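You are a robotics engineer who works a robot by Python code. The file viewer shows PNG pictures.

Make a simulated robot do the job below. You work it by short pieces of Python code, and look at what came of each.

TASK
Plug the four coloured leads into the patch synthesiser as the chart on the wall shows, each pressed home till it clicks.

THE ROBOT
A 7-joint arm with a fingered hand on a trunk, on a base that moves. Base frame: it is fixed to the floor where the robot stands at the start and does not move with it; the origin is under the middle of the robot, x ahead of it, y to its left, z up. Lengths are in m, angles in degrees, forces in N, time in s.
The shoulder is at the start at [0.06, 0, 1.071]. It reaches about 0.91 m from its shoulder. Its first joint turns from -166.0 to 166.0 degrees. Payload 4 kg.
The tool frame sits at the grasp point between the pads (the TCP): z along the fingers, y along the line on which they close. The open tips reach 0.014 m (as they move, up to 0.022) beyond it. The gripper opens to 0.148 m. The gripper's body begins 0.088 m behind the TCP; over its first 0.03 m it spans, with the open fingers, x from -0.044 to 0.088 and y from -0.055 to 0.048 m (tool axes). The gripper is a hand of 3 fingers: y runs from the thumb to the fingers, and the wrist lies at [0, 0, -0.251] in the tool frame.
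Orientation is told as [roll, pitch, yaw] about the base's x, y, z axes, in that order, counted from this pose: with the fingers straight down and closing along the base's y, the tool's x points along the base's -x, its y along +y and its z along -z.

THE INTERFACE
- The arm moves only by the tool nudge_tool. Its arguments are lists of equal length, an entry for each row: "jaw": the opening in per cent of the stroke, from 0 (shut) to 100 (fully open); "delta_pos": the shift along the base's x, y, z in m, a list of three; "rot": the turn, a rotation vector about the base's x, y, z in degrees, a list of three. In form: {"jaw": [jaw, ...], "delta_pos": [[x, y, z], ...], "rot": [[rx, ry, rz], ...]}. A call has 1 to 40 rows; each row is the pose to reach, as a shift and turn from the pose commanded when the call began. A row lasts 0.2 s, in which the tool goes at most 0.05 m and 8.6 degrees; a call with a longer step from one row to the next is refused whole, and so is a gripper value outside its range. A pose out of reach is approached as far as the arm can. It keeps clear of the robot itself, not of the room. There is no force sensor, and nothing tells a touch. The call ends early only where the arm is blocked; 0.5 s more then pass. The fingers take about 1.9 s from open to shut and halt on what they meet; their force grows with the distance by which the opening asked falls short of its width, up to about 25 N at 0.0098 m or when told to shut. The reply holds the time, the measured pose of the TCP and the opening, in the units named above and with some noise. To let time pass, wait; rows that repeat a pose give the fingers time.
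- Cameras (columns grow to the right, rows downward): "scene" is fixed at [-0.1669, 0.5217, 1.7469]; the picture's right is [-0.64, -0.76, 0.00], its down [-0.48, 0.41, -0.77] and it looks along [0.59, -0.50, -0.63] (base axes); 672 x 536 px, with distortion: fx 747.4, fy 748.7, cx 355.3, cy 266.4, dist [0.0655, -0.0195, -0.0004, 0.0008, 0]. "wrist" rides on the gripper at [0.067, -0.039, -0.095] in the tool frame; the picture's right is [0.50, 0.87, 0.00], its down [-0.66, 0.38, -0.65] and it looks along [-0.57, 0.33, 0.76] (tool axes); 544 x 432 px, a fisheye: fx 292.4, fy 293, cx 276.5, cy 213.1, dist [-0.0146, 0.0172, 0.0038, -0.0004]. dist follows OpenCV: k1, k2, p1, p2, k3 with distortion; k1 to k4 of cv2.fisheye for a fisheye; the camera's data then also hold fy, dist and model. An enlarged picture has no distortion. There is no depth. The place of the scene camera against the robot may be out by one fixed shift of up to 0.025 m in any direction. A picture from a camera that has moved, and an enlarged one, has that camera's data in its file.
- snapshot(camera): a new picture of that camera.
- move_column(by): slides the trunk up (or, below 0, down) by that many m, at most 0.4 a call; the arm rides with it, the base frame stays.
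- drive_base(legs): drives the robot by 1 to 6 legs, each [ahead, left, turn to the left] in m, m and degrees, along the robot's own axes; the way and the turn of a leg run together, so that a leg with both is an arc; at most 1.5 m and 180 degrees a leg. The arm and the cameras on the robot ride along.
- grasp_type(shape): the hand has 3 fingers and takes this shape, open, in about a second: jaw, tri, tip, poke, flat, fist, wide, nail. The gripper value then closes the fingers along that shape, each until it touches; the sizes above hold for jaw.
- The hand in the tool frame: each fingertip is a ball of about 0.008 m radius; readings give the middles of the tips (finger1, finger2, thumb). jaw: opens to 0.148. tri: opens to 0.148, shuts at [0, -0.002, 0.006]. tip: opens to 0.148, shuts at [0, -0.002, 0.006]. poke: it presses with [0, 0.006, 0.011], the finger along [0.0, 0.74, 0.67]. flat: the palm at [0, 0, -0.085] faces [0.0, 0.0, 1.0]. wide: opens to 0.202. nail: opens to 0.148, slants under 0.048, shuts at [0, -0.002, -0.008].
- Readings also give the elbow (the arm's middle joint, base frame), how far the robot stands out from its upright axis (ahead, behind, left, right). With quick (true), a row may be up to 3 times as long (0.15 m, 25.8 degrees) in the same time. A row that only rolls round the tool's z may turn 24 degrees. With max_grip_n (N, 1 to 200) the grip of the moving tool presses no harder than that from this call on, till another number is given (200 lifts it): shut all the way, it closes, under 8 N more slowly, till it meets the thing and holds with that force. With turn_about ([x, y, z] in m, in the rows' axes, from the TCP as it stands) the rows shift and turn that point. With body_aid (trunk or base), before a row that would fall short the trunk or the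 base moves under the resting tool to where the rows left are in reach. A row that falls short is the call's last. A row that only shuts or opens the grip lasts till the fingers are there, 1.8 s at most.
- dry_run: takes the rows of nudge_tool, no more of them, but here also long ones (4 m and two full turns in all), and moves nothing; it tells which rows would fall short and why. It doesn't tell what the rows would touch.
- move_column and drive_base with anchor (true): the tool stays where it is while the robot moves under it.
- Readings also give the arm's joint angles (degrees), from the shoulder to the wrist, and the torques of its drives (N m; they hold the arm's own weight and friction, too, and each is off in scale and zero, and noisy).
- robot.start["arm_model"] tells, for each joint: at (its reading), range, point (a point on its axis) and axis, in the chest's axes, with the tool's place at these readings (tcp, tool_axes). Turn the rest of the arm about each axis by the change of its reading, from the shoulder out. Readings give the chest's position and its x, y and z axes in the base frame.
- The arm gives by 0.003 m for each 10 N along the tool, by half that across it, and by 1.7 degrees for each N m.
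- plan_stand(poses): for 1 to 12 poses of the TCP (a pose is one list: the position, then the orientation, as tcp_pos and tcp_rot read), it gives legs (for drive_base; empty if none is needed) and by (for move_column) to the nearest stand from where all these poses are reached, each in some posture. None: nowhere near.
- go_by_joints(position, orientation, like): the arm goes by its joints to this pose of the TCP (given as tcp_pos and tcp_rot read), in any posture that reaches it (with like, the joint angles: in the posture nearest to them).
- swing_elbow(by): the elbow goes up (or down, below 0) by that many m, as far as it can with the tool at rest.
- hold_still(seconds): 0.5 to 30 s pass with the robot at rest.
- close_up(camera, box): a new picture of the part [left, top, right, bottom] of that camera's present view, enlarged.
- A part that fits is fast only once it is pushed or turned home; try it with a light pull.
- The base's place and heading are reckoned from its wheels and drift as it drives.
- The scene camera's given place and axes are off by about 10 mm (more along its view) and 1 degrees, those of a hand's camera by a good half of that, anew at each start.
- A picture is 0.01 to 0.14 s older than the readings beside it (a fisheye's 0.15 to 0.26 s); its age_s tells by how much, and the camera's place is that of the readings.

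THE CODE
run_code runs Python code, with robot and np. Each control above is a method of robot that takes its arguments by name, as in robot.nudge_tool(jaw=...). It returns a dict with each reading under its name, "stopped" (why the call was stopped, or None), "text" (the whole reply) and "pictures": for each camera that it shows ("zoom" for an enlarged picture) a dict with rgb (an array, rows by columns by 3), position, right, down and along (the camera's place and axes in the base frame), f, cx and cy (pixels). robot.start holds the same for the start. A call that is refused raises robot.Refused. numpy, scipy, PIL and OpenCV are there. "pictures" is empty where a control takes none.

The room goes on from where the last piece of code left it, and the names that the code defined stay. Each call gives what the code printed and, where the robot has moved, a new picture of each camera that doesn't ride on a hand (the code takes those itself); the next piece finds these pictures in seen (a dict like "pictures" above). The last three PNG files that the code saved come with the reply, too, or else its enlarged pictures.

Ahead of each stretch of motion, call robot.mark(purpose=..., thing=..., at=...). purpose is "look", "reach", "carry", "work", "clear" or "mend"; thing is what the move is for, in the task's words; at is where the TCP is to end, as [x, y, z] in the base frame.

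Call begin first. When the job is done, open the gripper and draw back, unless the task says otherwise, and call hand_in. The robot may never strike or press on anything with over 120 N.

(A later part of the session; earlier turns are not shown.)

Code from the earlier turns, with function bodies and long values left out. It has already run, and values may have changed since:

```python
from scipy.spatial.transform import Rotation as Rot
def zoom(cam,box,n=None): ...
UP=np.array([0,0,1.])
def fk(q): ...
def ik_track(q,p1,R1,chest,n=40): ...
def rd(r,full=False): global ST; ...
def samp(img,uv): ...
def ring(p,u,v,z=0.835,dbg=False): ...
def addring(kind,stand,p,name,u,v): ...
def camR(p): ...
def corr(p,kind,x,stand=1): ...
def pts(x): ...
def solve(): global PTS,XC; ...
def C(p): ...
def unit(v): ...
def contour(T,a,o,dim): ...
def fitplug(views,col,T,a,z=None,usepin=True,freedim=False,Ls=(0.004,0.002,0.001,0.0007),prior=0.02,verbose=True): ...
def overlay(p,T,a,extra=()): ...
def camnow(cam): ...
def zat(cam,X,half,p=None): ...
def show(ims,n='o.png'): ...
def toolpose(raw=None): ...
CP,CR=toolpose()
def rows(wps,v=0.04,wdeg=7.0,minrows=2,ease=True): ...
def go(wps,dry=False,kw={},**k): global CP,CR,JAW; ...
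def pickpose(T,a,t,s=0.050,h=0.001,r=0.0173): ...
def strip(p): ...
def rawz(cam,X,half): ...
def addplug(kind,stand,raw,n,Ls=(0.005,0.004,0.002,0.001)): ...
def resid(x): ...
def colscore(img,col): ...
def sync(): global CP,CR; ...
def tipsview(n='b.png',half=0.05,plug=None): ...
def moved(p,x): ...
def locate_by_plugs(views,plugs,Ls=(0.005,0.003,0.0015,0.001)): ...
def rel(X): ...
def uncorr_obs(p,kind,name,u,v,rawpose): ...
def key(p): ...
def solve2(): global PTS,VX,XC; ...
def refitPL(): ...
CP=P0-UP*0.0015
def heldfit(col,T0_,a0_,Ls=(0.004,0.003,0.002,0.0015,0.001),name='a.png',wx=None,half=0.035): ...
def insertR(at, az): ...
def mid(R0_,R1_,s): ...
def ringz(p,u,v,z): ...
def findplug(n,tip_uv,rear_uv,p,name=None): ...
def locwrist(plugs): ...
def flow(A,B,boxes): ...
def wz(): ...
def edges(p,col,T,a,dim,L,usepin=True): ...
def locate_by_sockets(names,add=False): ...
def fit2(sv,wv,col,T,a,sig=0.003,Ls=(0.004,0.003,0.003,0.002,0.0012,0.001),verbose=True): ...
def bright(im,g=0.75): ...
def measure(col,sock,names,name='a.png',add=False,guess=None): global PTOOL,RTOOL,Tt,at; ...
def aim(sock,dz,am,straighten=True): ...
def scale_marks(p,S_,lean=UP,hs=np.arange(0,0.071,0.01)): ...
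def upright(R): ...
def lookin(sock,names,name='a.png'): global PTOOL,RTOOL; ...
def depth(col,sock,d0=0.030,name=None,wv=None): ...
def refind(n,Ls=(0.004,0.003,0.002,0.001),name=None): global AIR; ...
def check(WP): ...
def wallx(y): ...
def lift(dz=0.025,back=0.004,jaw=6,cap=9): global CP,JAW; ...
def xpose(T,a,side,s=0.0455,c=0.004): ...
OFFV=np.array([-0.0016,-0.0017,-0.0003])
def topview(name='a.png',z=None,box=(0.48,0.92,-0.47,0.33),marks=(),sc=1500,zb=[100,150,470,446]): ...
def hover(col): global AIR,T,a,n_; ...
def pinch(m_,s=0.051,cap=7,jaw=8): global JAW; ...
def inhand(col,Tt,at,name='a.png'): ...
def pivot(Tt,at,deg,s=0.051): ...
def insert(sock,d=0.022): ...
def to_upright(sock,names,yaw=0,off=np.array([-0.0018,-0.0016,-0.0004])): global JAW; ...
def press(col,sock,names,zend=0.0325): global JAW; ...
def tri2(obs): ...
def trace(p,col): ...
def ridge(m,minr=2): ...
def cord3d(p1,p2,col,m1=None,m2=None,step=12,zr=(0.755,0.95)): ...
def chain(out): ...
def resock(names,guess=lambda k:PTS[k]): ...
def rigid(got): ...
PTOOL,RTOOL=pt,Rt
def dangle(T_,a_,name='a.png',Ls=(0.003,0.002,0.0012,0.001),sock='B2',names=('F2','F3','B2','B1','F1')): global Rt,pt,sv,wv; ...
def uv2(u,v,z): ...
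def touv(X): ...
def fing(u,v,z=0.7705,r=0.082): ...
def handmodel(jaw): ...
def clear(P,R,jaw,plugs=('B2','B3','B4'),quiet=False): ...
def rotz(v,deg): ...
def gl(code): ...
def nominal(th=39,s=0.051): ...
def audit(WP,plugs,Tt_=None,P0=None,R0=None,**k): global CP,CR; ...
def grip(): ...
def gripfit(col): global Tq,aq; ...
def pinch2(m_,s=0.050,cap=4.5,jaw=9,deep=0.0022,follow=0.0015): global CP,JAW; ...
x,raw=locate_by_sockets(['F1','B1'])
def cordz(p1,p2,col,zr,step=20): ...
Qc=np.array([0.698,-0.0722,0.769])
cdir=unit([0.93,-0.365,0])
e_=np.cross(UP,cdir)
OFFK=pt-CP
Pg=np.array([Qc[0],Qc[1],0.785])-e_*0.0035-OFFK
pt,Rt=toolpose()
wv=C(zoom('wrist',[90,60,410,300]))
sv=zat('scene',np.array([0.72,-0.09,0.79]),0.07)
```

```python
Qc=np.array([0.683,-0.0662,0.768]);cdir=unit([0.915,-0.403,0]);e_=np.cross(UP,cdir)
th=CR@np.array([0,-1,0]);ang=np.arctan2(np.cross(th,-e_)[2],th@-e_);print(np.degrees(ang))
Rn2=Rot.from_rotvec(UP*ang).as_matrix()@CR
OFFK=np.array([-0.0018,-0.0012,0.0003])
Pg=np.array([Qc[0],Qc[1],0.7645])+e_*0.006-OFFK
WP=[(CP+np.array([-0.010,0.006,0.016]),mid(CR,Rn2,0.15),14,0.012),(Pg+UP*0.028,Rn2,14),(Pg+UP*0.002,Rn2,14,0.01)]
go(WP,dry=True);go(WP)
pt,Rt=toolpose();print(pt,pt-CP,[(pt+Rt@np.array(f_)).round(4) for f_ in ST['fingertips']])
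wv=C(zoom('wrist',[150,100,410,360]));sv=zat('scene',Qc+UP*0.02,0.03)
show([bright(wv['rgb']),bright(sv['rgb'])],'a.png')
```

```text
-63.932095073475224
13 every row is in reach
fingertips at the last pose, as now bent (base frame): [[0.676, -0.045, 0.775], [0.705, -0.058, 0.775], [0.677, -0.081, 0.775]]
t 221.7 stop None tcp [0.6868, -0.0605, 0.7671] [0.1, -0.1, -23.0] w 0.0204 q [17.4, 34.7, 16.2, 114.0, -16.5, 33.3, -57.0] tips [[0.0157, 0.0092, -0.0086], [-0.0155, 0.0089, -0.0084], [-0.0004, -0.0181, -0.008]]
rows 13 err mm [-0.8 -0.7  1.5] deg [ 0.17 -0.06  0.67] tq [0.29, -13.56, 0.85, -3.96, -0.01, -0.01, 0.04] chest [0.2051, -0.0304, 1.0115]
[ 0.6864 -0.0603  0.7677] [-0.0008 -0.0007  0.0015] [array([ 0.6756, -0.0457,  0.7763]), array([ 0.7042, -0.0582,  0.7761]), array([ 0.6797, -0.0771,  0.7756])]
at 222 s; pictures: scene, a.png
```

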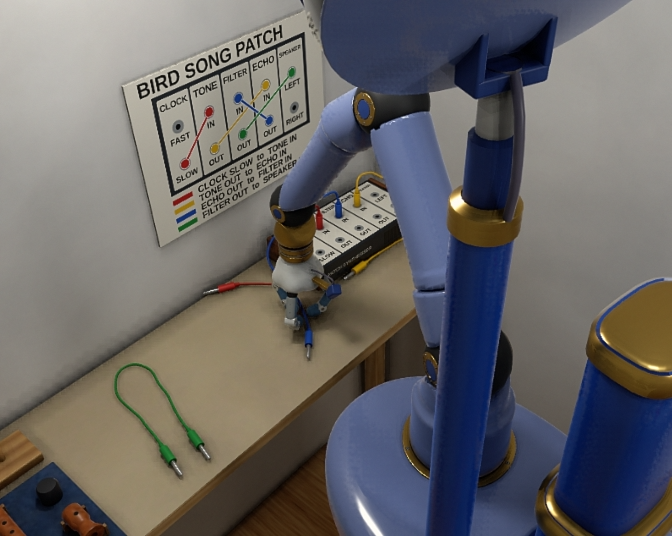

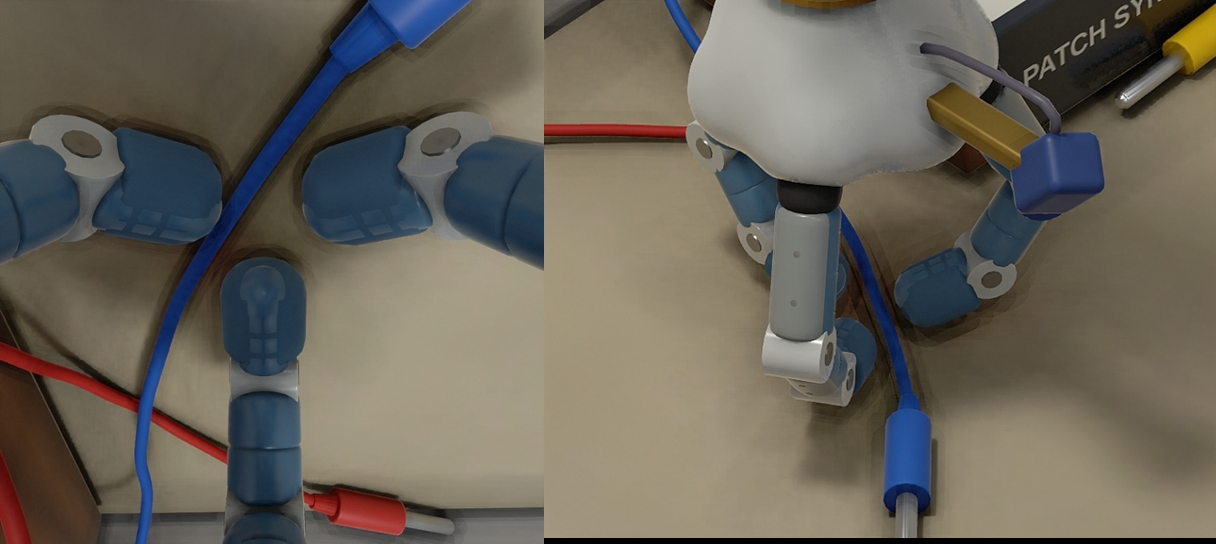

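```python
tq0=np.array(ST['joint torques'])
go([(CP-UP*0.0085-e_*0.002,CR,14)],v=0.003,minrows=3);print(np.array(ST['joint torques'])-tq0)
pt,Rt=toolpose();print([(pt+Rt@np.array(f_)).round(4) for f_ in ST['fingertips']])
wv=C(zoom('wrist',[150,100,410,360]));sv=zat('scene',Qc+UP*0.02,0.03)
show([bright(wv['rgb']),bright(sv['rgb'])],'a.png')
```

```text
t 222.8 stop None tcp [0.6842, -0.0615, 0.7595] [0.1, -0.1, -23.0] w 0.0216 q [17.2, 35.7, 15.7, 114.1, -17.0, 32.2, -56.9] tips [[0.0159, 0.0086, -0.0088], [-0.0155, 0.0089, -0.0084], [-0.0005, -0.018, -0.0083]]
rows 3 err mm [1.1 0.6 1.8] deg [ 0.1  -0.19  0.72] tq [0.6, -12.19, 0.5, -3.23, -0.09, 0.03, 0.0] chest [0.205, -0.0303, 1.0115]
[ 0.31  1.37 -0.35  0.73 -0.08  0.04 -0.04]
[array([ 0.6763, -0.0466,  0.7683]), array([ 0.7053, -0.0586,  0.7679]), array([ 0.6809, -0.0775,  0.7677])]
at 223 s; pictures: scene, a.png
```

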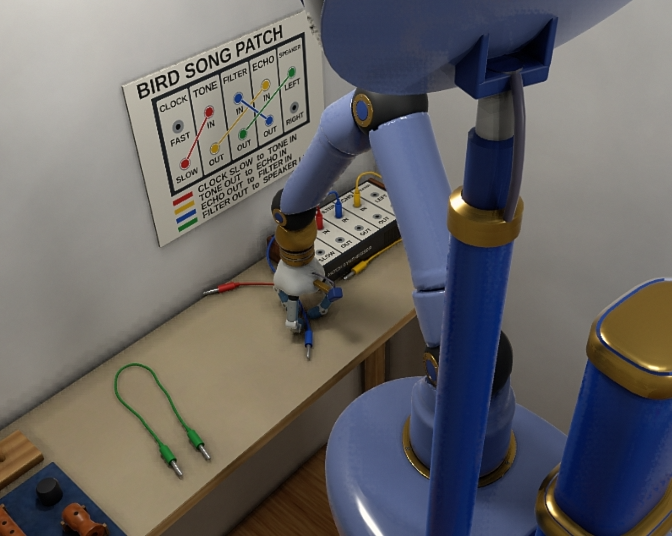

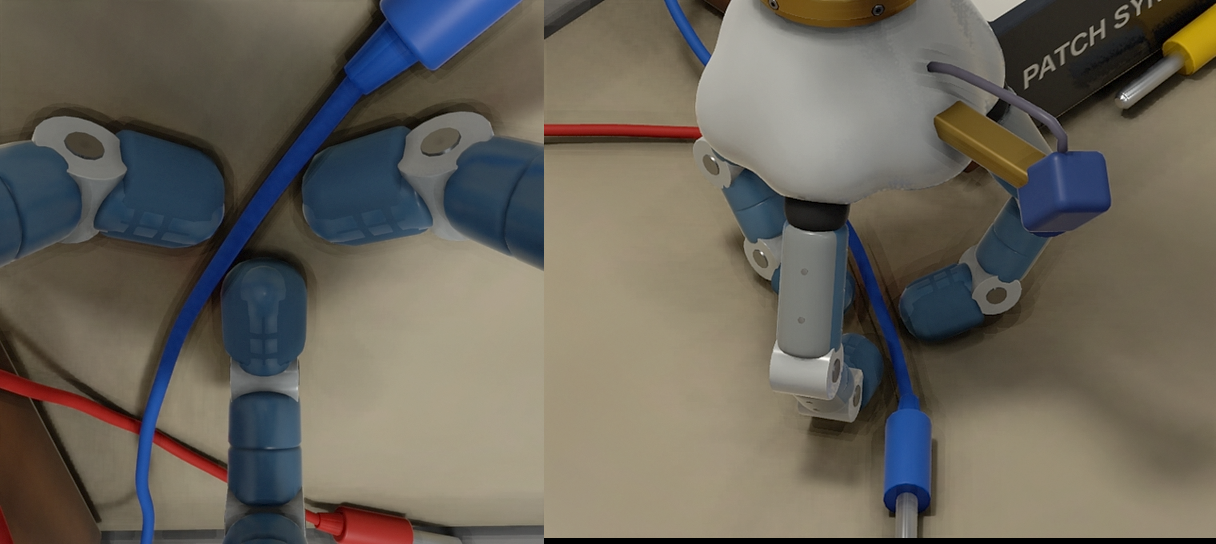

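```python
r=rd(robot.nudge_tool(jaw=[1,1],delta_pos=[[0,0,-0.0005]]*2,rot=[[0,0,0]]*2,max_grip_n=5));JAW=1;CP=CP-UP*0.0005
grip();print(ST['joint torques'])
wv=C(zoom('wrist',[190,130,370,310]));sv=zat('scene',Qc+UP*0.02,0.03)
show([bright(wv['rgb']),bright(sv['rgb'])],'a.png')
```

```text
t 223.7 stop None tcp [0.6847, -0.0613, 0.7599] [0.2, -0.2, -23.0] w 0.0064 q [17.2, 35.7, 15.7, 114.0, -16.9, 32.2, -56.9] tips [[0.0108, 0.0053, -0.0081], [-0.0094, 0.0057, -0.0081], [0.0003, -0.0107, -0.0081]]
w 0.0064 r [12.  11.  10.7] L 19.1 offset -1.2
[0.46, -10.93, 0.51, -2.45, 0.02, 0.16, 0.02]
at 224 s; pictures: scene, a.png
```

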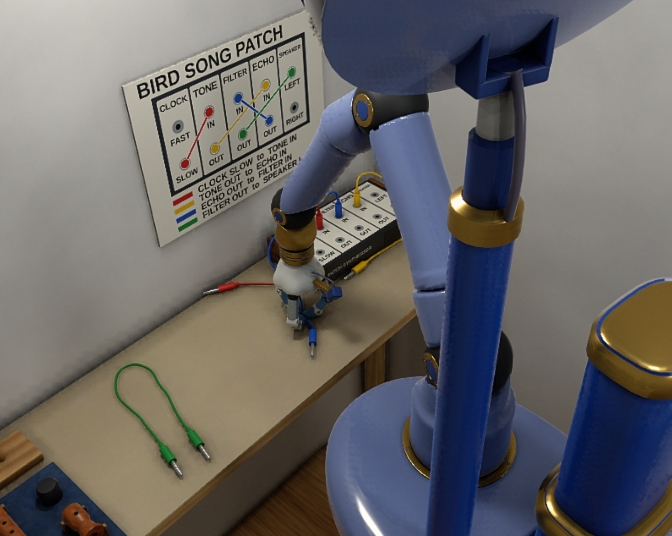

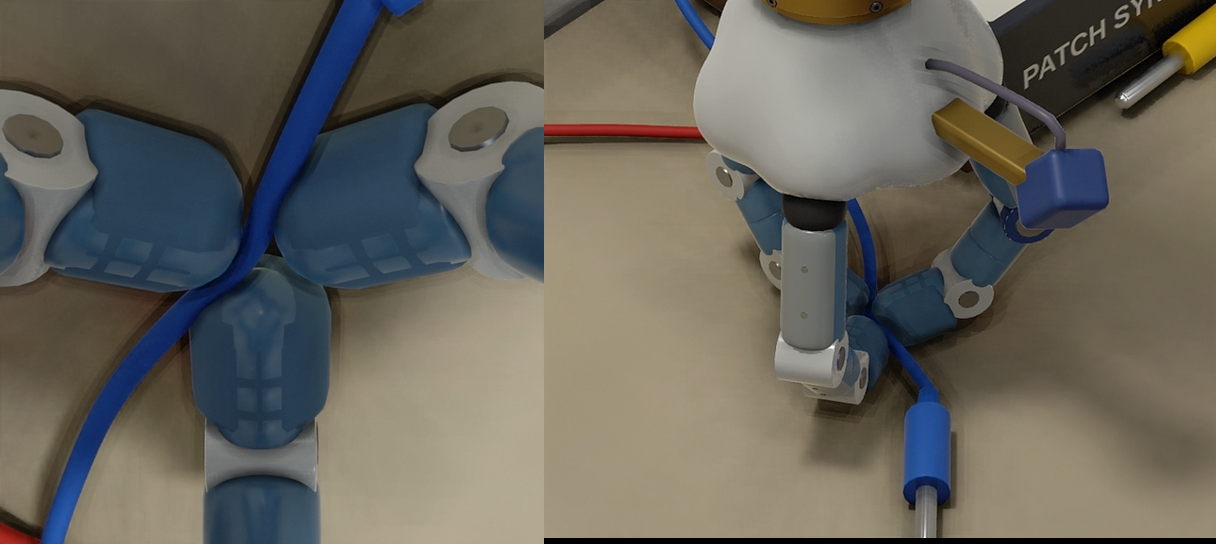

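```python
robot.mark(purpose='carry',thing='blue lead plug to ECHO OUT',at=[float(k) for k in PTS['F4']+UP*0.11])
go([(CP+UP*0.004,CR,1,0.002),(CP+UP*0.045+np.array([-0.006,0.002,0]),CR,1,0.010)],ease=False);grip()
wv=C(zoom('wrist',[170,30,410,290]));sv=zat('scene',Qc+UP*0.04,0.06)
show([bright(wv['rgb']),bright(sv['rgb'])],'a.png')
```

```text
t 226.0 stop None tcp [0.6807, -0.0612, 0.803] [0.1, -0.2, -23.0] w 0.0019 q [19.2, 29.4, 18.2, 115.1, -14.4, 37.5, -58.7] tips [[0.008, 0.0051, -0.0077], [-0.0075, 0.0042, -0.0075], [-0.0001, -0.0087, -0.0086]]
rows 7 err mm [-0.8 -0.2  1.1] deg [ 0.18 -0.1   0.73] tq [0.46, -12.03, 1.15, -4.6, 0.1, 0.14, -0.02] chest [0.2052, -0.0304, 1.0114]
w 0.0019 r [9.5 8.6 8.7] L 14.9 offset -0.8
at 226 s; pictures: scene, a.png
```

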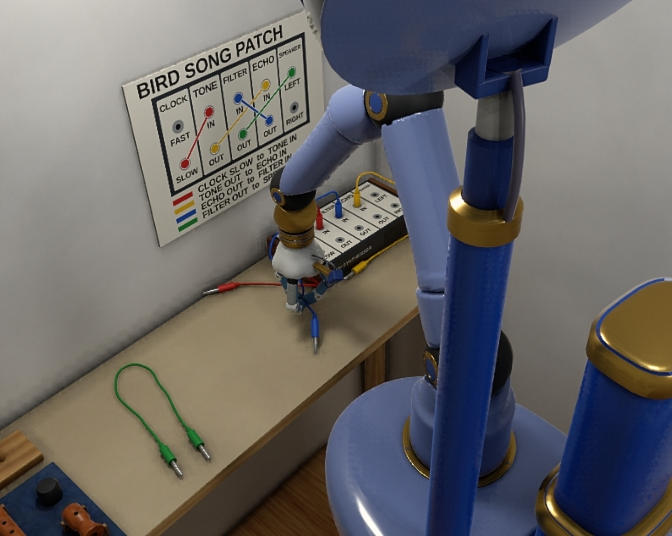

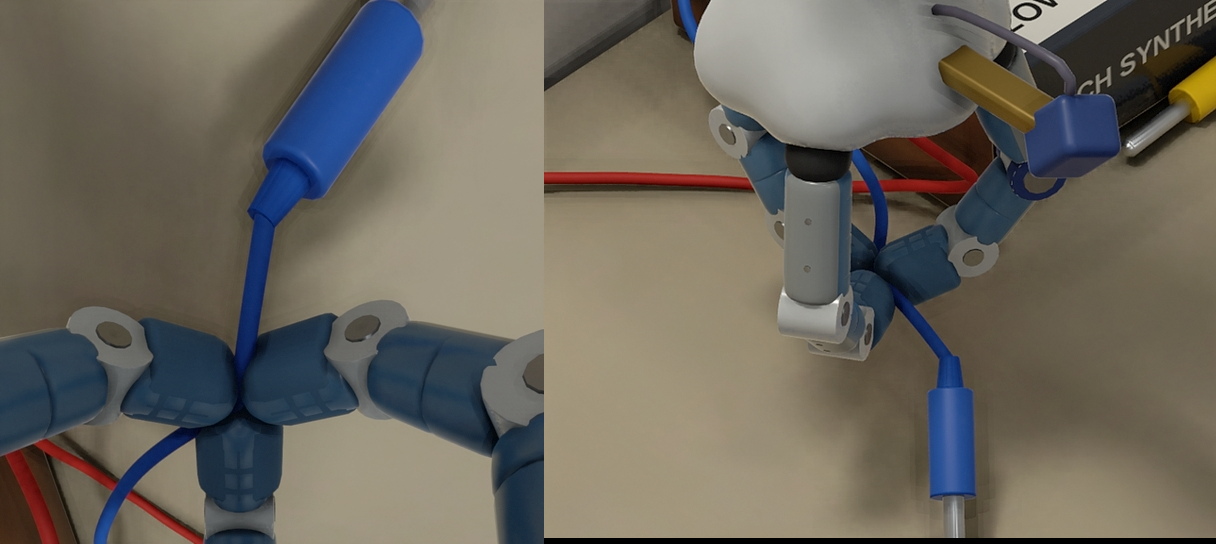

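```python
pt,Rt=toolpose()
for o in cord3d(wv,sv,'b',step=20,zr=(0.77,0.83)): print(o[0],[(Rt.T@(k-pt)).round(4) for k in o[1]])
go([(CP+UP*0.072+np.array([-0.018,-0.002,0]),CR,1,0.012)]);grip()
wv=C(zoom('wrist',[150,10,410,270]));sv=zat('scene',CP-UP*0.04,0.06)
show([bright(wv['rgb']),bright(sv['rgb'])],'a.png')
```

```text
(383, 0) []
(384, 20) [array([ 0.0689, -0.0092,  0.015 ])]
(386, 40) [array([ 0.0669, -0.0073,  0.0143])]
(406, 41) [array([ 0.0679, -0.0079,  0.0009]), array([ 0.0684, -0.0051,  0.011 ])]
(374, 57) [array([ 0.064 , -0.0075,  0.0143])]
(362, 74) [array([ 0.0611, -0.0094,  0.0076]), array([ 0.0608, -0.0067,  0.0186])]
(350, 91) [array([ 0.058 , -0.0092,  0.0092]), array([ 0.0573, -0.006 ,  0.023 ])]
(338, 108) [array([ 0.055 , -0.0099,  0.0077])]
(326, 125) [array([ 0.0522, -0.0107,  0.0053]), array([ 0.0515, -0.0094,  0.0112])]
(314, 142) [array([ 0.049 , -0.0112,  0.0041]), array([ 0.0475, -0.0089,  0.0147])]
(275, 154) [array([ 0.0406, -0.013 ,  0.0216])]
(295, 156) [array([ 0.0449, -0.0122,  0.0074]), array([ 0.0425, -0.0095,  0.02  ])]
(292, 176) [array([ 0.0434, -0.0126, -0.0006])]
(311, 183) [array([ 0.0464, -0.012 , -0.0111])]
(279, 192) [array([ 0.0404, -0.0135, -0.0021])]
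(267, 209) [array([ 0.037 , -0.014 , -0.0022])]
(263, 229) [array([ 0.0339, -0.013 , -0.0034])]
(260, 249) [array([ 0.0308, -0.0118, -0.0046])]
(257, 269) [array([ 0.0276, -0.0105, -0.0057])]
(254, 289) [array([ 0.0242, -0.0093, -0.0068])]
(251, 309) [array([ 0.0208, -0.0081, -0.0079])]
(248, 329) [array([ 0.0171, -0.0066, -0.0091])]
(290, 335) [array([ 0.0255, -0.0032, -0.0198])]
(399, 340) []
(273, 346) [array([ 0.021 , -0.0037, -0.0177])]
(246, 349) [array([ 0.0137, -0.0052, -0.0106])]
(191, 352) [array([-0.0057, -0.0096,  0.0092])]
(213, 354) [array([ 0.0027, -0.0074, -0.0004])]
(258, 365) []
(224, 371) []
(102, 374) []
(373, 378) []
(247, 382) []
(137, 386) []
(228, 391) []
(250, 425) []
(226, 428) []
(184, 433) [array([-0.0129, -0.0063, -0.0111])]
(506, 439) []
(238, 444) []
(167, 445) [array([-0.0184, -0.008 , -0.0111])]
(215, 447) [array([-0.0003, -0.0042, -0.0251])]
(151, 457) [array([-0.0247, -0.0095, -0.0104])]
(506, 459) []
(136, 471) [array([-0.0318, -0.0106, -0.0099])]
(241, 471) []
(515, 480) []
(123, 487) [array([-0.0408, -0.0109, -0.0085])]
(513, 501) []
(113, 505) [array([-0.0511, -0.0102, -0.0072])]
(518, 521) []
(104, 523) []
(246, 537) []
(524, 541) []
(98, 543) []
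t 227.7 stop None tcp [0.6617, -0.0602, 0.8755] [0.1, -0.2, -23.0] w 0.0019 q [23.0, 18.6, 21.5, 115.9, -9.0, 46.8, -63.3] tips [[0.008, 0.0051, -0.0077], [-0.0075, 0.0042, -0.0075], [-0.0001, -0.0087, -0.0086]]
rows 7 err mm [-0.8 -1.1 -0.3] deg [ 0.01 -0.21  0.66] tq [-0.06, -10.14, 0.67, -5.44, 0.03, 0.14, 0.06] chest [0.2051, -0.0304, 1.0114]
w 0.0019 r [9.5 8.6 8.7] L 14.9 offset -0.8
at 228 s; pictures: scene, a.png
```

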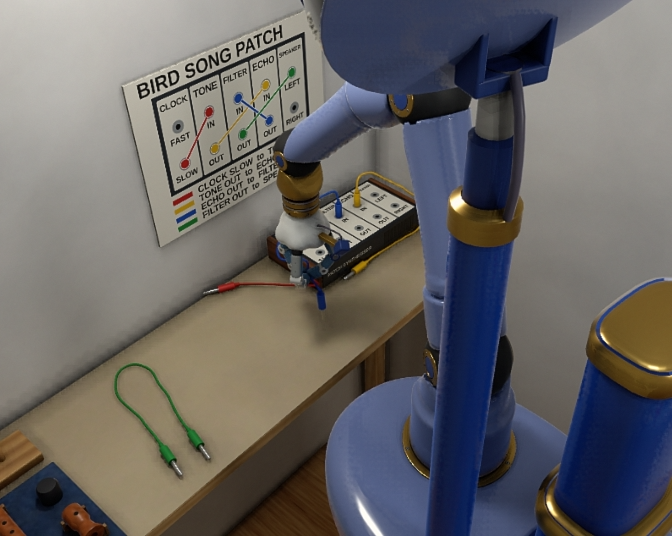

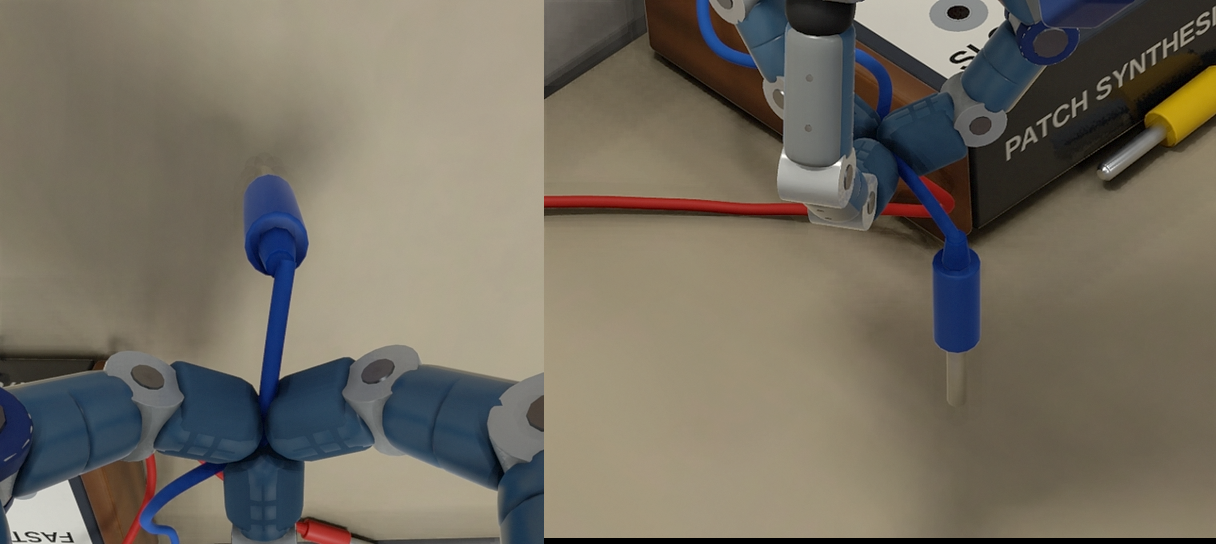

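```python
AIR=True
pt,Rt=toolpose()
X2,e2=tri2([(wv,278,243),(sv,957-544,260)]);X1,e1=tri2([(wv,268,196),(sv,957-544,340)]);print(X1,e1,X2,e2,unit(X1-X2))
a_=unit(X1-X2);T_=X2+a_*0.061
sv=zat('scene',T_-a_*0.03,0.03);wv=C(zoom('wrist',[235,60,345,170]))
T_,a_,sh=fit2(sv,wv,'b',T_,a_,sig=0.001)
show([bright(overlay(wv,T_-sh,a_)),bright(overlay(sv,T_,a_))],'a.png')
print('lean',np.degrees(np.arccos(-a_[2])),'az',np.degrees(np.arctan2(a_[1],a_[0])),'tip-tcp',T_-sh-pt,'relief',T_-sh-a_*0.073-pt)
```

```text
[ 0.6243 -0.0629  0.8307] [np.float64(0.0026749632223803193), np.float64(0.0026749632223802625)] [ 0.624  -0.0621  0.8632] [np.float64(0.0007742788664486056), np.float64(0.0007742788664485594)] [ 0.0098 -0.0259 -0.9996]
b T [ 0.626  -0.0635  0.7998] a [ 0.026  -0.0303 -0.9992] shift [0.3 0.3 0.1] n [[28, 20, 14, 5], [22, 14, 0, 3]] med 0.35
lean 2.288307920689625 az -49.378222313881864 tip-tcp [-0.0358 -0.0013 -0.074 ] relief [-0.0377  0.0009 -0.001 ]
at 231 s; pictures: a.png
```

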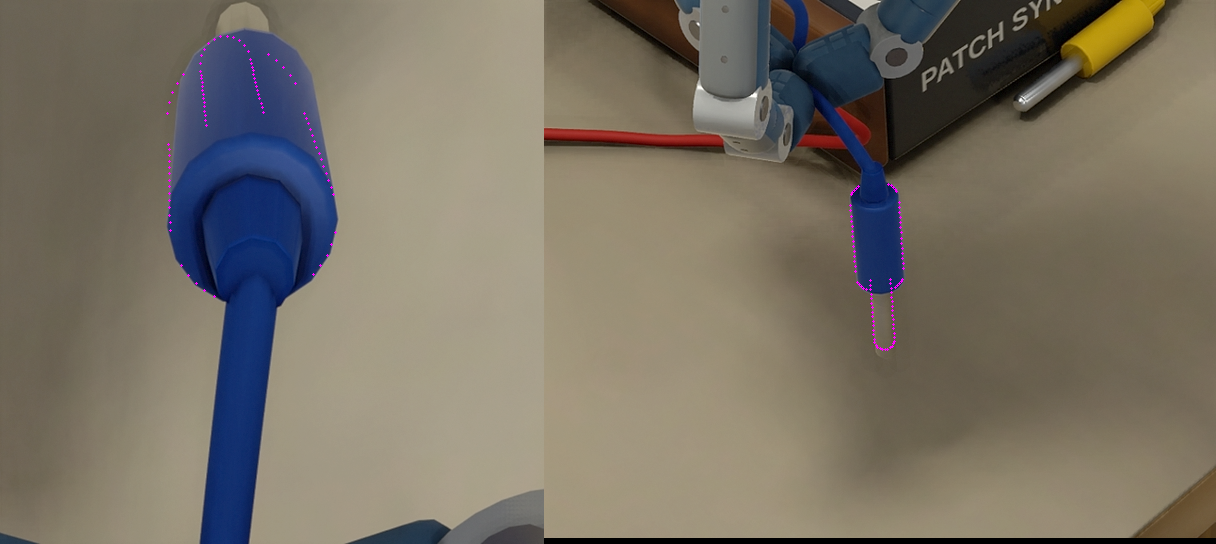

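```python
def hangR(R,yaw,tilt):
    R1=Rot.from_euler('z',yaw,degrees=True).as_matrix()@upright(R);c=unit((R1@np.array([0.067,-0.039,0]))*[1,1,0])
    return Rot.from_rotvec(np.cross(UP,c)*np.radians(tilt)).as_matrix()@R1,c
Rh,c_=hangR(CR,68,15)
Ph=PTS['F4']+UP*(0.082+0.016)-rotz(unit([-0.0358,-0.0013,0]),68)*0.033-OFFV;print(Ph,c_)
WP=[(np.array([0.735,-0.085,1.00]),mid(CR,Rh,0.3),1),(np.array([0.790,-0.19,1.085]),mid(CR,Rh,0.65),1),(np.array([0.795,-0.285,1.02]),mid(CR,Rh,0.95),1),(Ph+UP*0.025,Rh,1,0.022),(Ph,Rh,1,0.010)]
check(WP);go(WP,v=0.032,dry=True)
for w in WP: clear(w[0],w[1],25)
```

```text
[ 0.7898 -0.296   0.9145] [-0.2684 -0.9633 -0.    ]
[ 27.  20.  24.  90.  -4.  69. -90.] 0.0 [ 0.404 -0.085  1.316] [ 0.722 -0.101  1.25 ]
[  33.   36.   24.   50.   -4.   94. -124.] 0.0 [ 0.464 -0.14   1.262] [ 0.77  -0.229  1.332]
[  40.   51.   27.   36.   -7.   97. -154.] 0.0 [ 0.492 -0.2    1.197] [ 0.777 -0.344  1.263]
[  46.   52.   32.   51.  -10.   84. -158.] 0.0 [ 0.476 -0.224  1.192] [ 0.772 -0.358  1.182]
[  49.   54.   36.   54.  -14.   81. -156.] 0.0 [ 0.473 -0.234  1.185] [ 0.772 -0.358  1.157]
19 every row is in reach
fingertips at the last pose, as now bent (base frame): [[0.779, -0.301, 0.922], [0.791, -0.291, 0.925], [0.795, -0.305, 0.922]]
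{'synth': (167, 'th0'), 'wall': (85, 'f21'), 'table': (237, 'th1'), 'B2': (179, 'th0'), 'B3': (213, 'th0'), 'B4': (252, 'th0')}
{'synth': (250, 'th0'), 'wall': (57, 'f21'), 'table': (320, 'th1'), 'B2': (206, 'th0'), 'B3': (214, 'th0'), 'B4': (233, 'th0')}
{'synth': (185, 'th0'), 'wall': (75, 'th1'), 'table': (254, 'th1'), 'B2': (156, 'f20'), 'B3': (144, 'th0'), 'B4': (142, 'th0')}
{'synth': (104, 'th0'), 'wall': (79, 'th1'), 'table': (174, 'th1'), 'B2': (89, 'f20'), 'B3': (73, 'th0'), 'B4': (64, 'th0')}
{'synth': (79, 'th0'), 'wall': (79, 'th1'), 'table': (149, 'th1'), 'B2': (70, 'f20'), 'B3': (53, 'f20'), 'B4': (41, 'th0')}
at 231 s; pictures: scene
```

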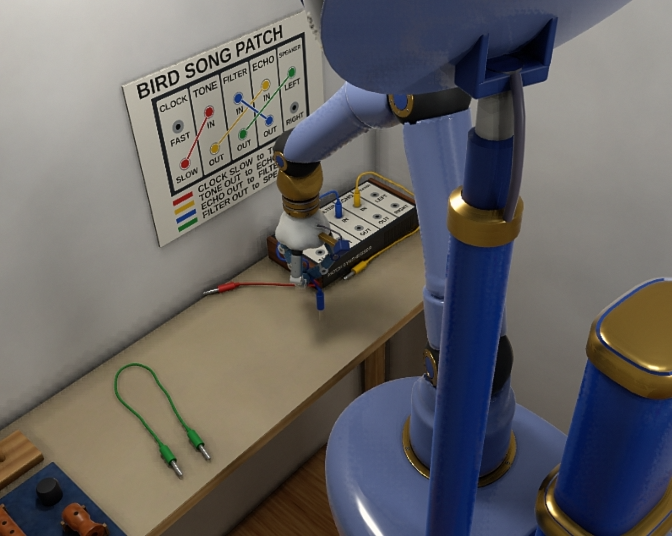

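```python
robot.mark(purpose='carry',thing='blue lead plug to ECHO OUT',at=[float(k) for k in Ph])
go(WP,v=0.028);grip()
x,raw=locate_by_sockets(['F3','F4','F5','F2','B5']);pt,Rt=toolpose(moved(raw,x));print(pt-CP)
sv=zat('scene',PTS['F4']+UP*0.04,0.03);wv=moved(C(rawz('wrist',PTS['F4']+UP*0.035,0.03)),x)
show([scale_marks(wv,PTS['F4']),scale_marks(sv,PTS['F4'])],'a.png')
```

```text
t 235.4 stop None tcp [0.7895, -0.2958, 0.9147] [7.9, -13.2, 43.8] w 0.0012 q [46.5, 53.0, 30.7, 53.9, -9.1, 80.7, -159.3] tips [[0.008, 0.0051, -0.0077], [-0.0075, 0.0042, -0.0075], [-0.0001, -0.0087, -0.0086]]
rows 21 err mm [-0.  -0.1  0.5] deg [ 0.36 -0.02  0.58] tq [-0.14, -17.58, 2.21, -6.08, 0.18, 0.07, 0.01] chest [0.2051, -0.0304, 1.0115]
w 0.0012 r [9.5 8.6 8.7] L 14.9 offset -0.8
sockets [('F3', 0.67), ('F4', 0.9), ('F2', 1.0)] shift [-1.  -0.2 -1. ] [-0.02  0.09  0.03] res mm 0.07
[-0.0012 -0.0002 -0.0006]
at 236 s; pictures: scene, a.png
```

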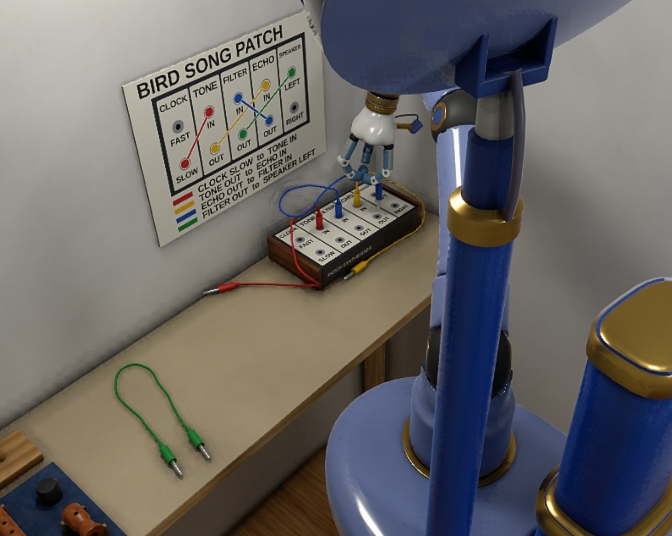

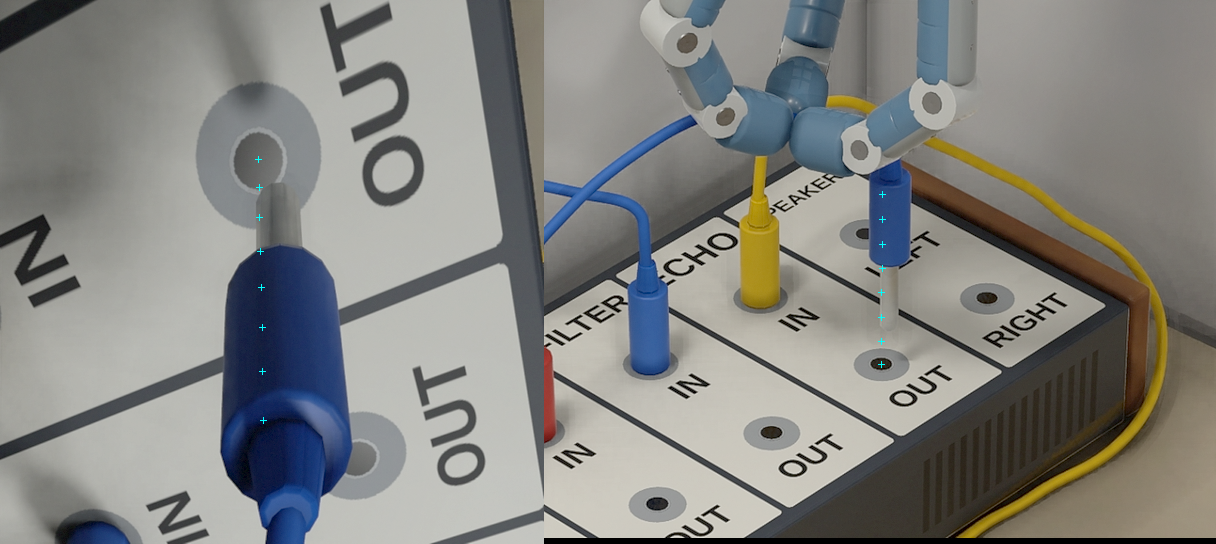

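```python
def dangle(col,T_,a_,sock,names,name='a.png',Ls=(0.004,0.003,0.002,0.0012,0.001)):
    global pt,Rt,sv,wv
    x,raw=locate_by_sockets(list(names));pt,Rt=toolpose(moved(raw,x))
    sv=zat('scene',T_-a_*0.03,0.03);wv=moved(C(rawz('wrist',T_-a_*0.028,0.028)),x)
    T_,a_,sh=fit2(sv,wv,col,T_,a_,sig=0.0003,Ls=Ls)
    show([bright(overlay(wv,T_-sh,a_,[PTS[sock]])),bright(overlay(sv,T_,a_,[PTS[sock]]))],name)
    print('lean xy',np.degrees(a_[:2]).round(1),'tip-sock',((T_-PTS[sock])*1e3).round(1),'tcp',pt.round(4),'true-cmd',(pt-CP).round(4))
    return T_,a_
X1,e1=tri2([(wv,279,186),(sv,889-544,330)]);print(X1-PTS['F4'],e1)
T_,a_=dangle('b',X1,-UP,'F4',['F3','F4','F2','F5'])
T_,a_=dangle('b',T_,a_,'F4',['F3','F4','F2','F5'])
```

```text
[-0.0031 -0.0011  0.0154] [np.float64(0.00024449032290384574), np.float64(0.00024449032290385533)]
sockets [('F3', 0.68), ('F4', 0.88), ('F2', 1.0)] shift [-1.  -0.2 -0.9] [-0.06  0.09  0.03] res mm 0.03
b T [ 0.7741 -0.3293  0.8328] a [-0.0023  0.0038 -1.    ] shift [-0.1 -0.2  0.1] n [[28, 20, 19, 3], [28, 20, 14, 11]] med 0.51
lean xy [-0.1  0.2] tip-sock [-2.8 -0.6 16.6] tcp [ 0.7886 -0.2962  0.914 ] true-cmd [-0.0012 -0.0002 -0.0005]
sockets [('F3', 0.67), ('F4', 0.88), ('F2', 1.0)] shift [-1.  -0.2 -0.9] [-0.06  0.09  0.02] res mm 0.02
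b T [ 0.7741 -0.3292  0.8327] a [-0.0022  0.0045 -1.    ] shift [-0.1 -0.2  0.1] n [[28, 20, 19, 4], [28, 20, 14, 11]] med 0.46
lean xy [-0.1  0.3] tip-sock [-2.8 -0.5 16.5] tcp [ 0.7885 -0.2962  0.9141] true-cmd [-0.0012 -0.0002 -0.0005]
at 236 s; pictures: a.png
```

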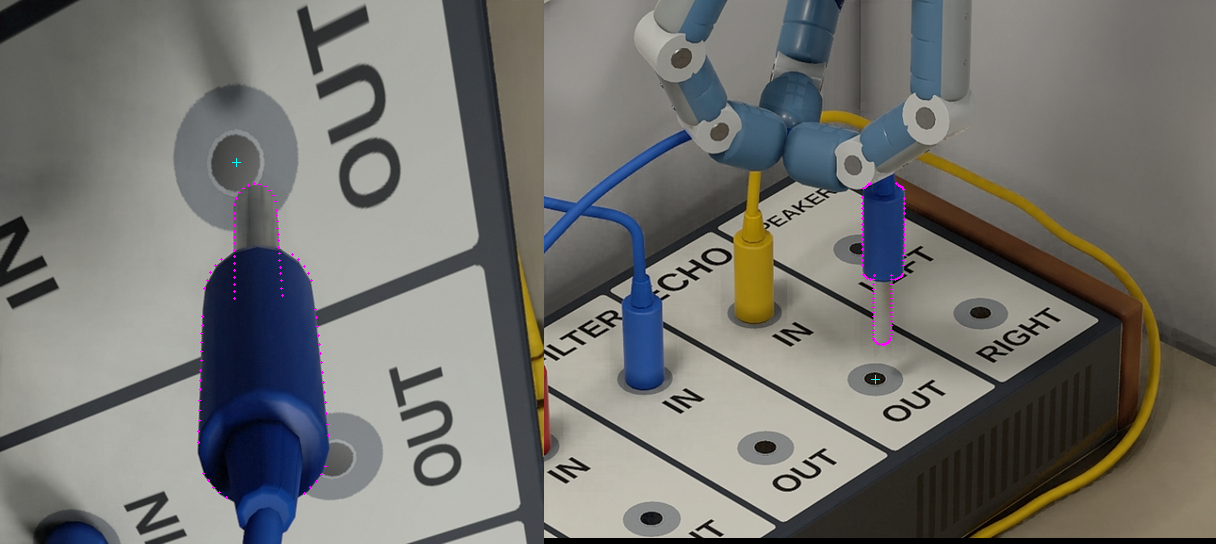

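```python
def lowerin(T_,sock,d=0.013):
    off=T_-PTS[sock];P_=CP-np.array([off[0],off[1],0])
    go([(P_-UP*min(0.004,off[2]*0.4),CR,JAW,0.002),(P_-UP*(off[2]-0.002),CR,JAW,0.003),(P_-UP*(off[2]+d),CR,JAW,0.004)])
robot.mark(purpose='work',thing='blue lead plug into ECHO OUT',at=[float(k) for k in CP-UP*0.03])
lowerin(T_,'F4')
T_,a_=dangle('b',PTS['F4']-UP*0.010,-UP,'F4',['F3','F2','F5']);d_,im=depth('b','F4',d0=0.010)
```

```text
t 238.7 stop None tcp [0.7918, -0.2963, 0.8868] [7.9, -13.2, 43.8] w 0.0012 q [46.5, 54.9, 30.3, 55.7, -9.6, 77.1, -159.5] tips [[0.008, 0.0051, -0.0077], [-0.0075, 0.0042, -0.0075], [-0.0001, -0.0087, -0.0086]]
rows 11 err mm [-0.5 -1.2 -0.2] deg [0.31 0.   0.57] tq [0.28, -18.32, 2.3, -5.53, 0.21, 0.0, 0.04] chest [0.2052, -0.0305, 1.0115]
sockets [('F3', 1.0)] shift [-0.8  0.7  0.5] [0.07 0.05 0.05] res mm 0.01
b T [ 0.7774 -0.3288  0.8074] a [ 0.0176  0.0289 -0.9994] shift [ 0.1 -0.2  0.2] n [[27, 15, 22, 6], [28, 20, 12, 11]] med 0.47
lean xy [1.  1.7] tip-sock [ 0.4 -0.1 -8.9] tcp [ 0.7911 -0.2959  0.8855] true-cmd [-0.0014 -0.0004  0.0005]
F4 depth mm 6.98 lo 0 None hi 7 0.07
at 239 s; pictures: scene, a.png
```

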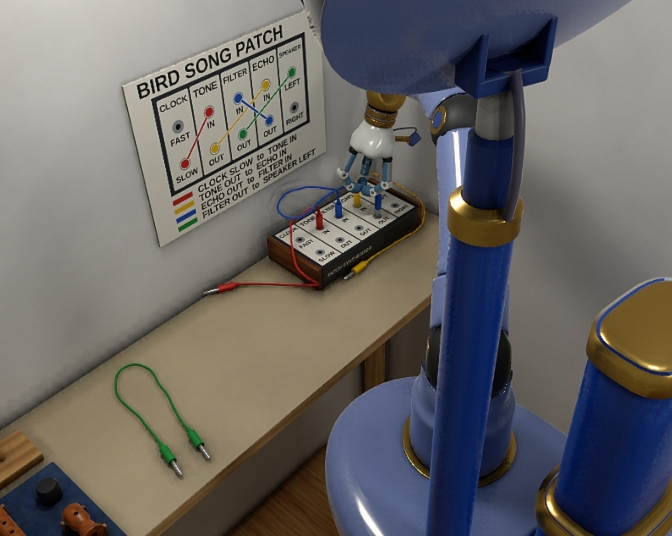

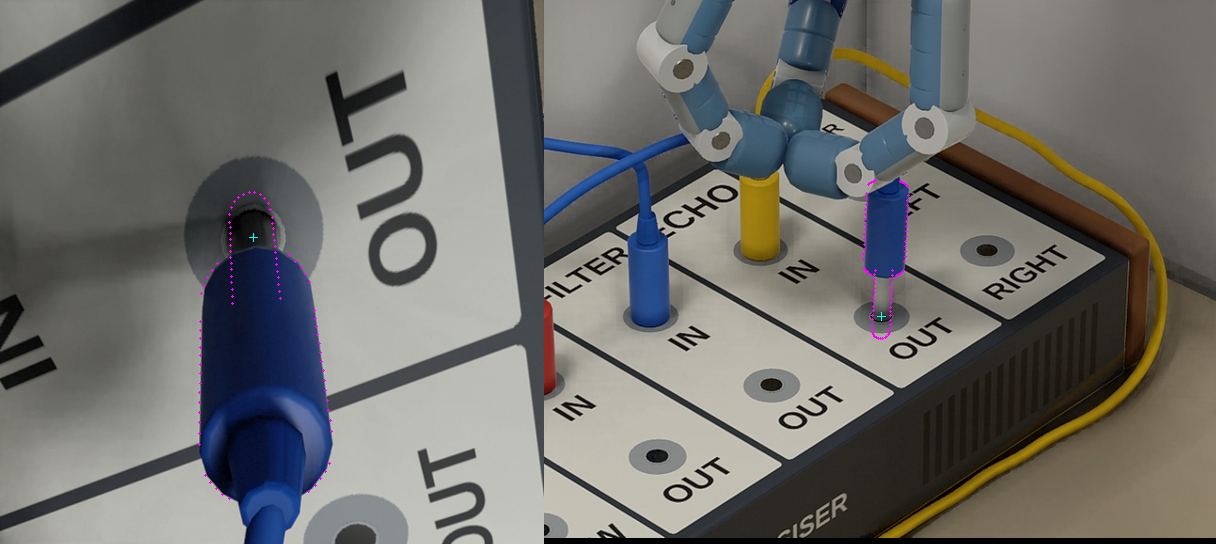

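```python
Ru=Rot.from_euler('z',-30,degrees=True).as_matrix()@upright(CR)
Pu=PTS['F4']+UP*0.088-OFFV
robot.mark(purpose='reach',thing='blue plug standing in ECHO OUT',at=[float(k) for k in PTS['F4']+UP*0.052])
go([(CP-UP*0.002,CR,18,0.002),(CP+UP*0.016+np.array([-0.002,-0.004,0]),mid(CR,Ru,0.1),20,0.008),(Pu,Ru,20,0.015)]);grip()
x,raw=locate_by_sockets(['F3','F2','F5','B5']);pt,Rt=toolpose(moved(raw,x));print(pt-CP)
sv=zat('scene',PTS['F4']+UP*0.05,0.05);wv=moved(C(zoom('wrist',[140,60,400,320])),x)
show([scale_marks(wv,PTS['F4']),scale_marks(sv,PTS['F4'])],'a.png')
```

```text
t 241.3 stop None tcp [0.779, -0.3287, 0.9049] [0.4, -0.1, 14.9] w 0.0281 q [39.4, 48.4, 18.6, 59.2, -13.9, 74.5, -128.0] tips [[0.0186, 0.0109, -0.0079], [-0.0186, 0.0103, -0.0082], [0.0009, -0.0219, -0.0078]]
rows 9 err mm [-1.3 -0.1 -0.1] deg [0.41 0.   0.77] tq [-0.22, -17.35, 1.29, -6.68, -0.09, 0.08, -0.03] chest [0.2053, -0.0306, 1.0114]
w 0.0281 r [21.6 21.3 21.9] L 37.6 offset 0.0
sockets [('F3', 0.57), ('F5', 1.0), ('B5', 1.0)] shift [-0.3 -0.1  0.7] [-0.11 -0.15  0.09] res mm 0.06
[-0.0014 -0.0003  0.0006]
at 241 s; pictures: scene, a.png
```

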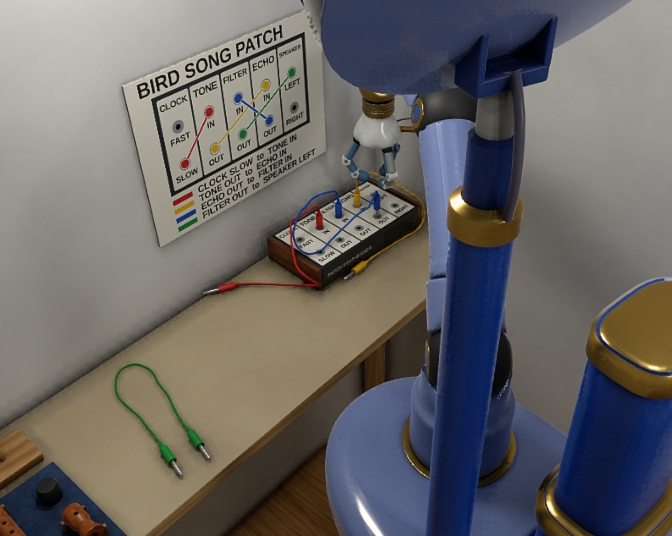

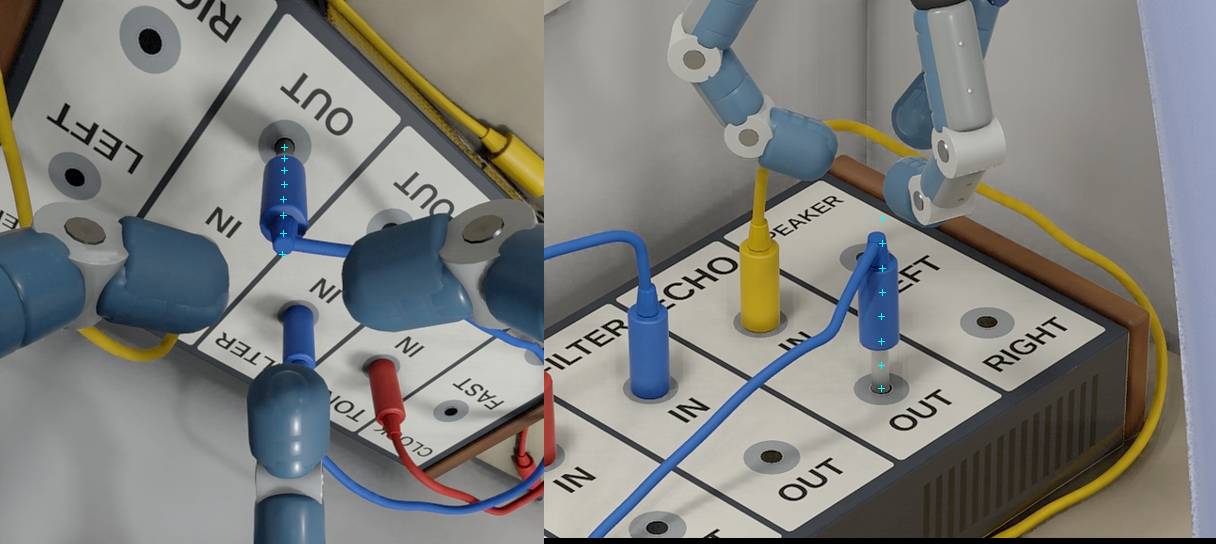

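```python
def pressN(col,sock,names,d0=0.009,zend=0.0205):
    global JAW,PTOOL
    d=PTS[sock]-pt;P0=CP+np.array([d[0],d[1],0]);h0=(pt-PTS[sock])[2];hc=0.061-d0+0.0065-0.008
    robot.mark(purpose='work',thing='press %s plug home'%dict(r='red',b='blue',y='yellow',g='green')[col],at=[float(k) for k in PTS[sock]+UP*0.028])
    go([(P0-UP*(h0-hc-0.002),CR,JAW,0.012),(P0-UP*(h0-hc),CR,4,0.002)],kw=dict(max_grip_n=12));grip();tq0=np.array(ST['joint torques'])
    go([(P0-UP*(h0-zend),CR,4)],v=0.005);grip()
    print('dtq',np.array(ST['joint torques'])-tq0)
    lookin(sock,names);d,im=depth(col,sock);show([im],'b.png');return d
d_=pressN('b','F4',['F3','F5','B5'])
```

```text
t 243.5 stop None tcp [0.7787, -0.3289, 0.867] [0.4, -0.2, 15.0] w 0.0077 q [39.5, 50.6, 18.1, 62.1, -14.5, 69.5, -127.7] tips [[0.0088, 0.0043, -0.0101], [-0.0084, 0.004, -0.0098], [0.0002, -0.01, -0.0104]]
rows 6 err mm [ 0.1 -1.3 -0.1] deg [0.35 0.   0.76] tq [0.2, -17.68, 1.15, -6.2, -0.03, 0.02, 0.04] chest [0.2052, -0.0305, 1.0114]
w 0.0077 r [ 9.8  9.3 10. ] L 16.4 offset -0.1
t 245.4 stop None tcp [0.7781, -0.3275, 0.844] [0.2, -0.5, 15.0] w 0.0077 q [39.6, 51.9, 17.9, 63.9, -14.8, 66.1, -127.3] tips [[0.0088, 0.0043, -0.0101], [-0.0088, 0.0038, -0.0107], [0.0002, -0.01, -0.0104]]
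rows 7 err mm [ 0.6 -0.8  8.9] deg [ 0.15 -0.36  0.84] tq [0.88, -8.39, -0.71, -0.38, -0.29, 0.44, 0.0] chest [0.2049, -0.029, 1.0114]
w 0.0077 r [ 9.8  9.6 10. ] L 16.5 offset -0.0
dtq [ 0.68  9.29 -1.86  5.82 -0.26  0.42 -0.04]
sockets [('F5', 1.0)] shift [-1.7  0.2 -0.8] [0.01 0.12 0.  ] res mm 0.01
tool-socket [ 0.0001 -0.0003  0.0279] true-cmd [-0.0013 -0.0006  0.008 ]
F4 depth mm 29.55 lo 10 -0.0 hi 0 None
at 245 s; pictures: scene, a.png, b.png
```

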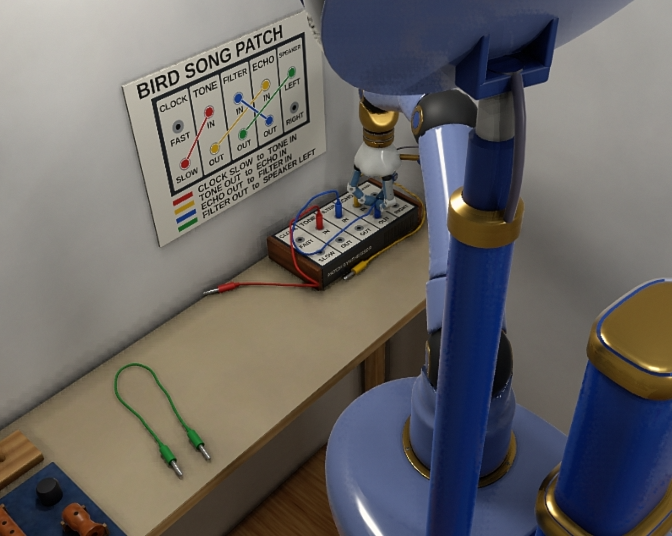

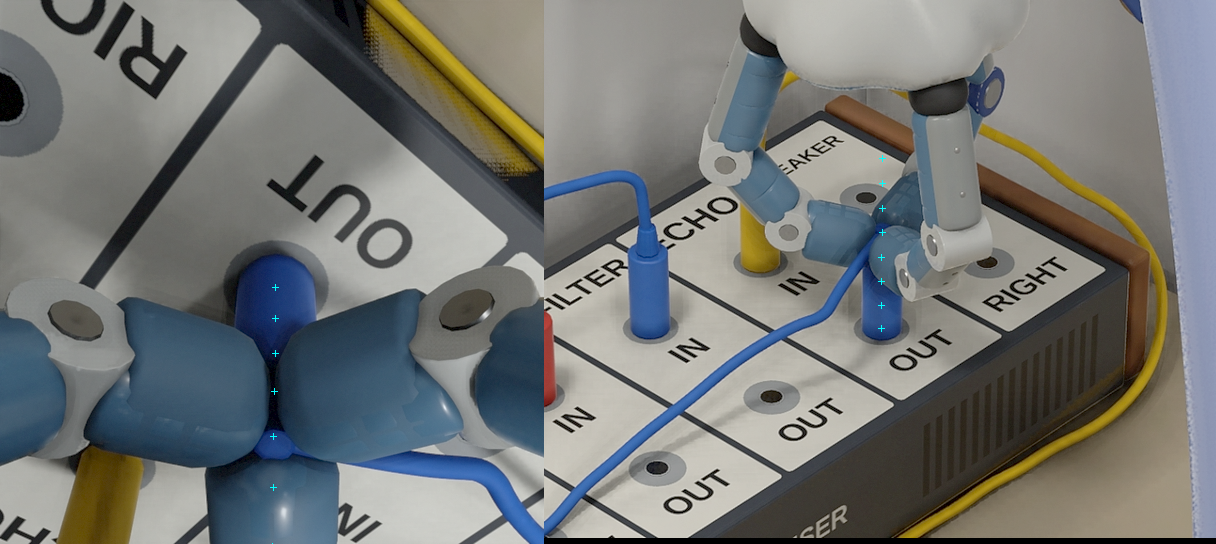

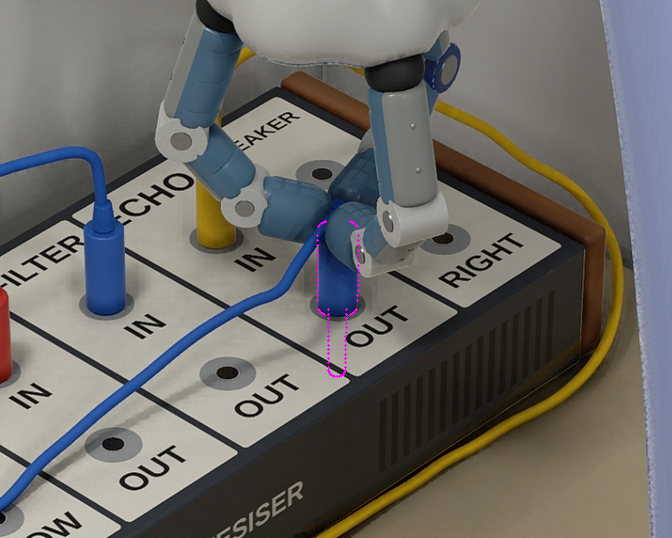

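```python
def letgo(thing,up=0.075,side=np.zeros(3)):
    robot.mark(purpose='clear',thing=thing,at=[float(k) for k in CP+UP*up+side])
    go([(CP+UP*0.009,CR,10,0.004),(CP+UP*0.016,CR,20,0.006),(CP+UP*up+side,CR,20)],v=0.028)
letgo('blue plug in ECHO OUT',0.085,np.array([-0.015,0.01,0]))
depth('b','F4')
topview('a.png',box=(0.52,0.92,-0.50,0.20),sc=1800)
raw=robot.snapshot(camera='wrist')['pictures']['wrist']
show([bright(raw['rgb']),bright(zoom('scene',[190,150,450,370])['rgb'])],'b.png')
```

```text
t 247.3 stop None tcp [0.7614, -0.3189, 0.9215] [0.3, -0.3, 15.1] w 0.029 q [40.6, 43.8, 19.1, 64.9, -13.2, 73.3, -127.8] tips [[0.02, 0.0119, -0.0075], [-0.02, 0.0123, -0.0084], [0.0006, -0.023, -0.008]]
rows 7 err mm [-0.8 -0.3 -0.1] deg [ 0.4 -0.2  0.7] tq [-0.05, -16.75, 0.97, -6.59, -0.03, 0.08, -0.03] chest [0.2065, -0.0318, 1.011]
F4 depth mm 29.52 lo 10 -0.0 hi 10 -0.47
at 247 s; pictures: scene, a.png, b.png
```

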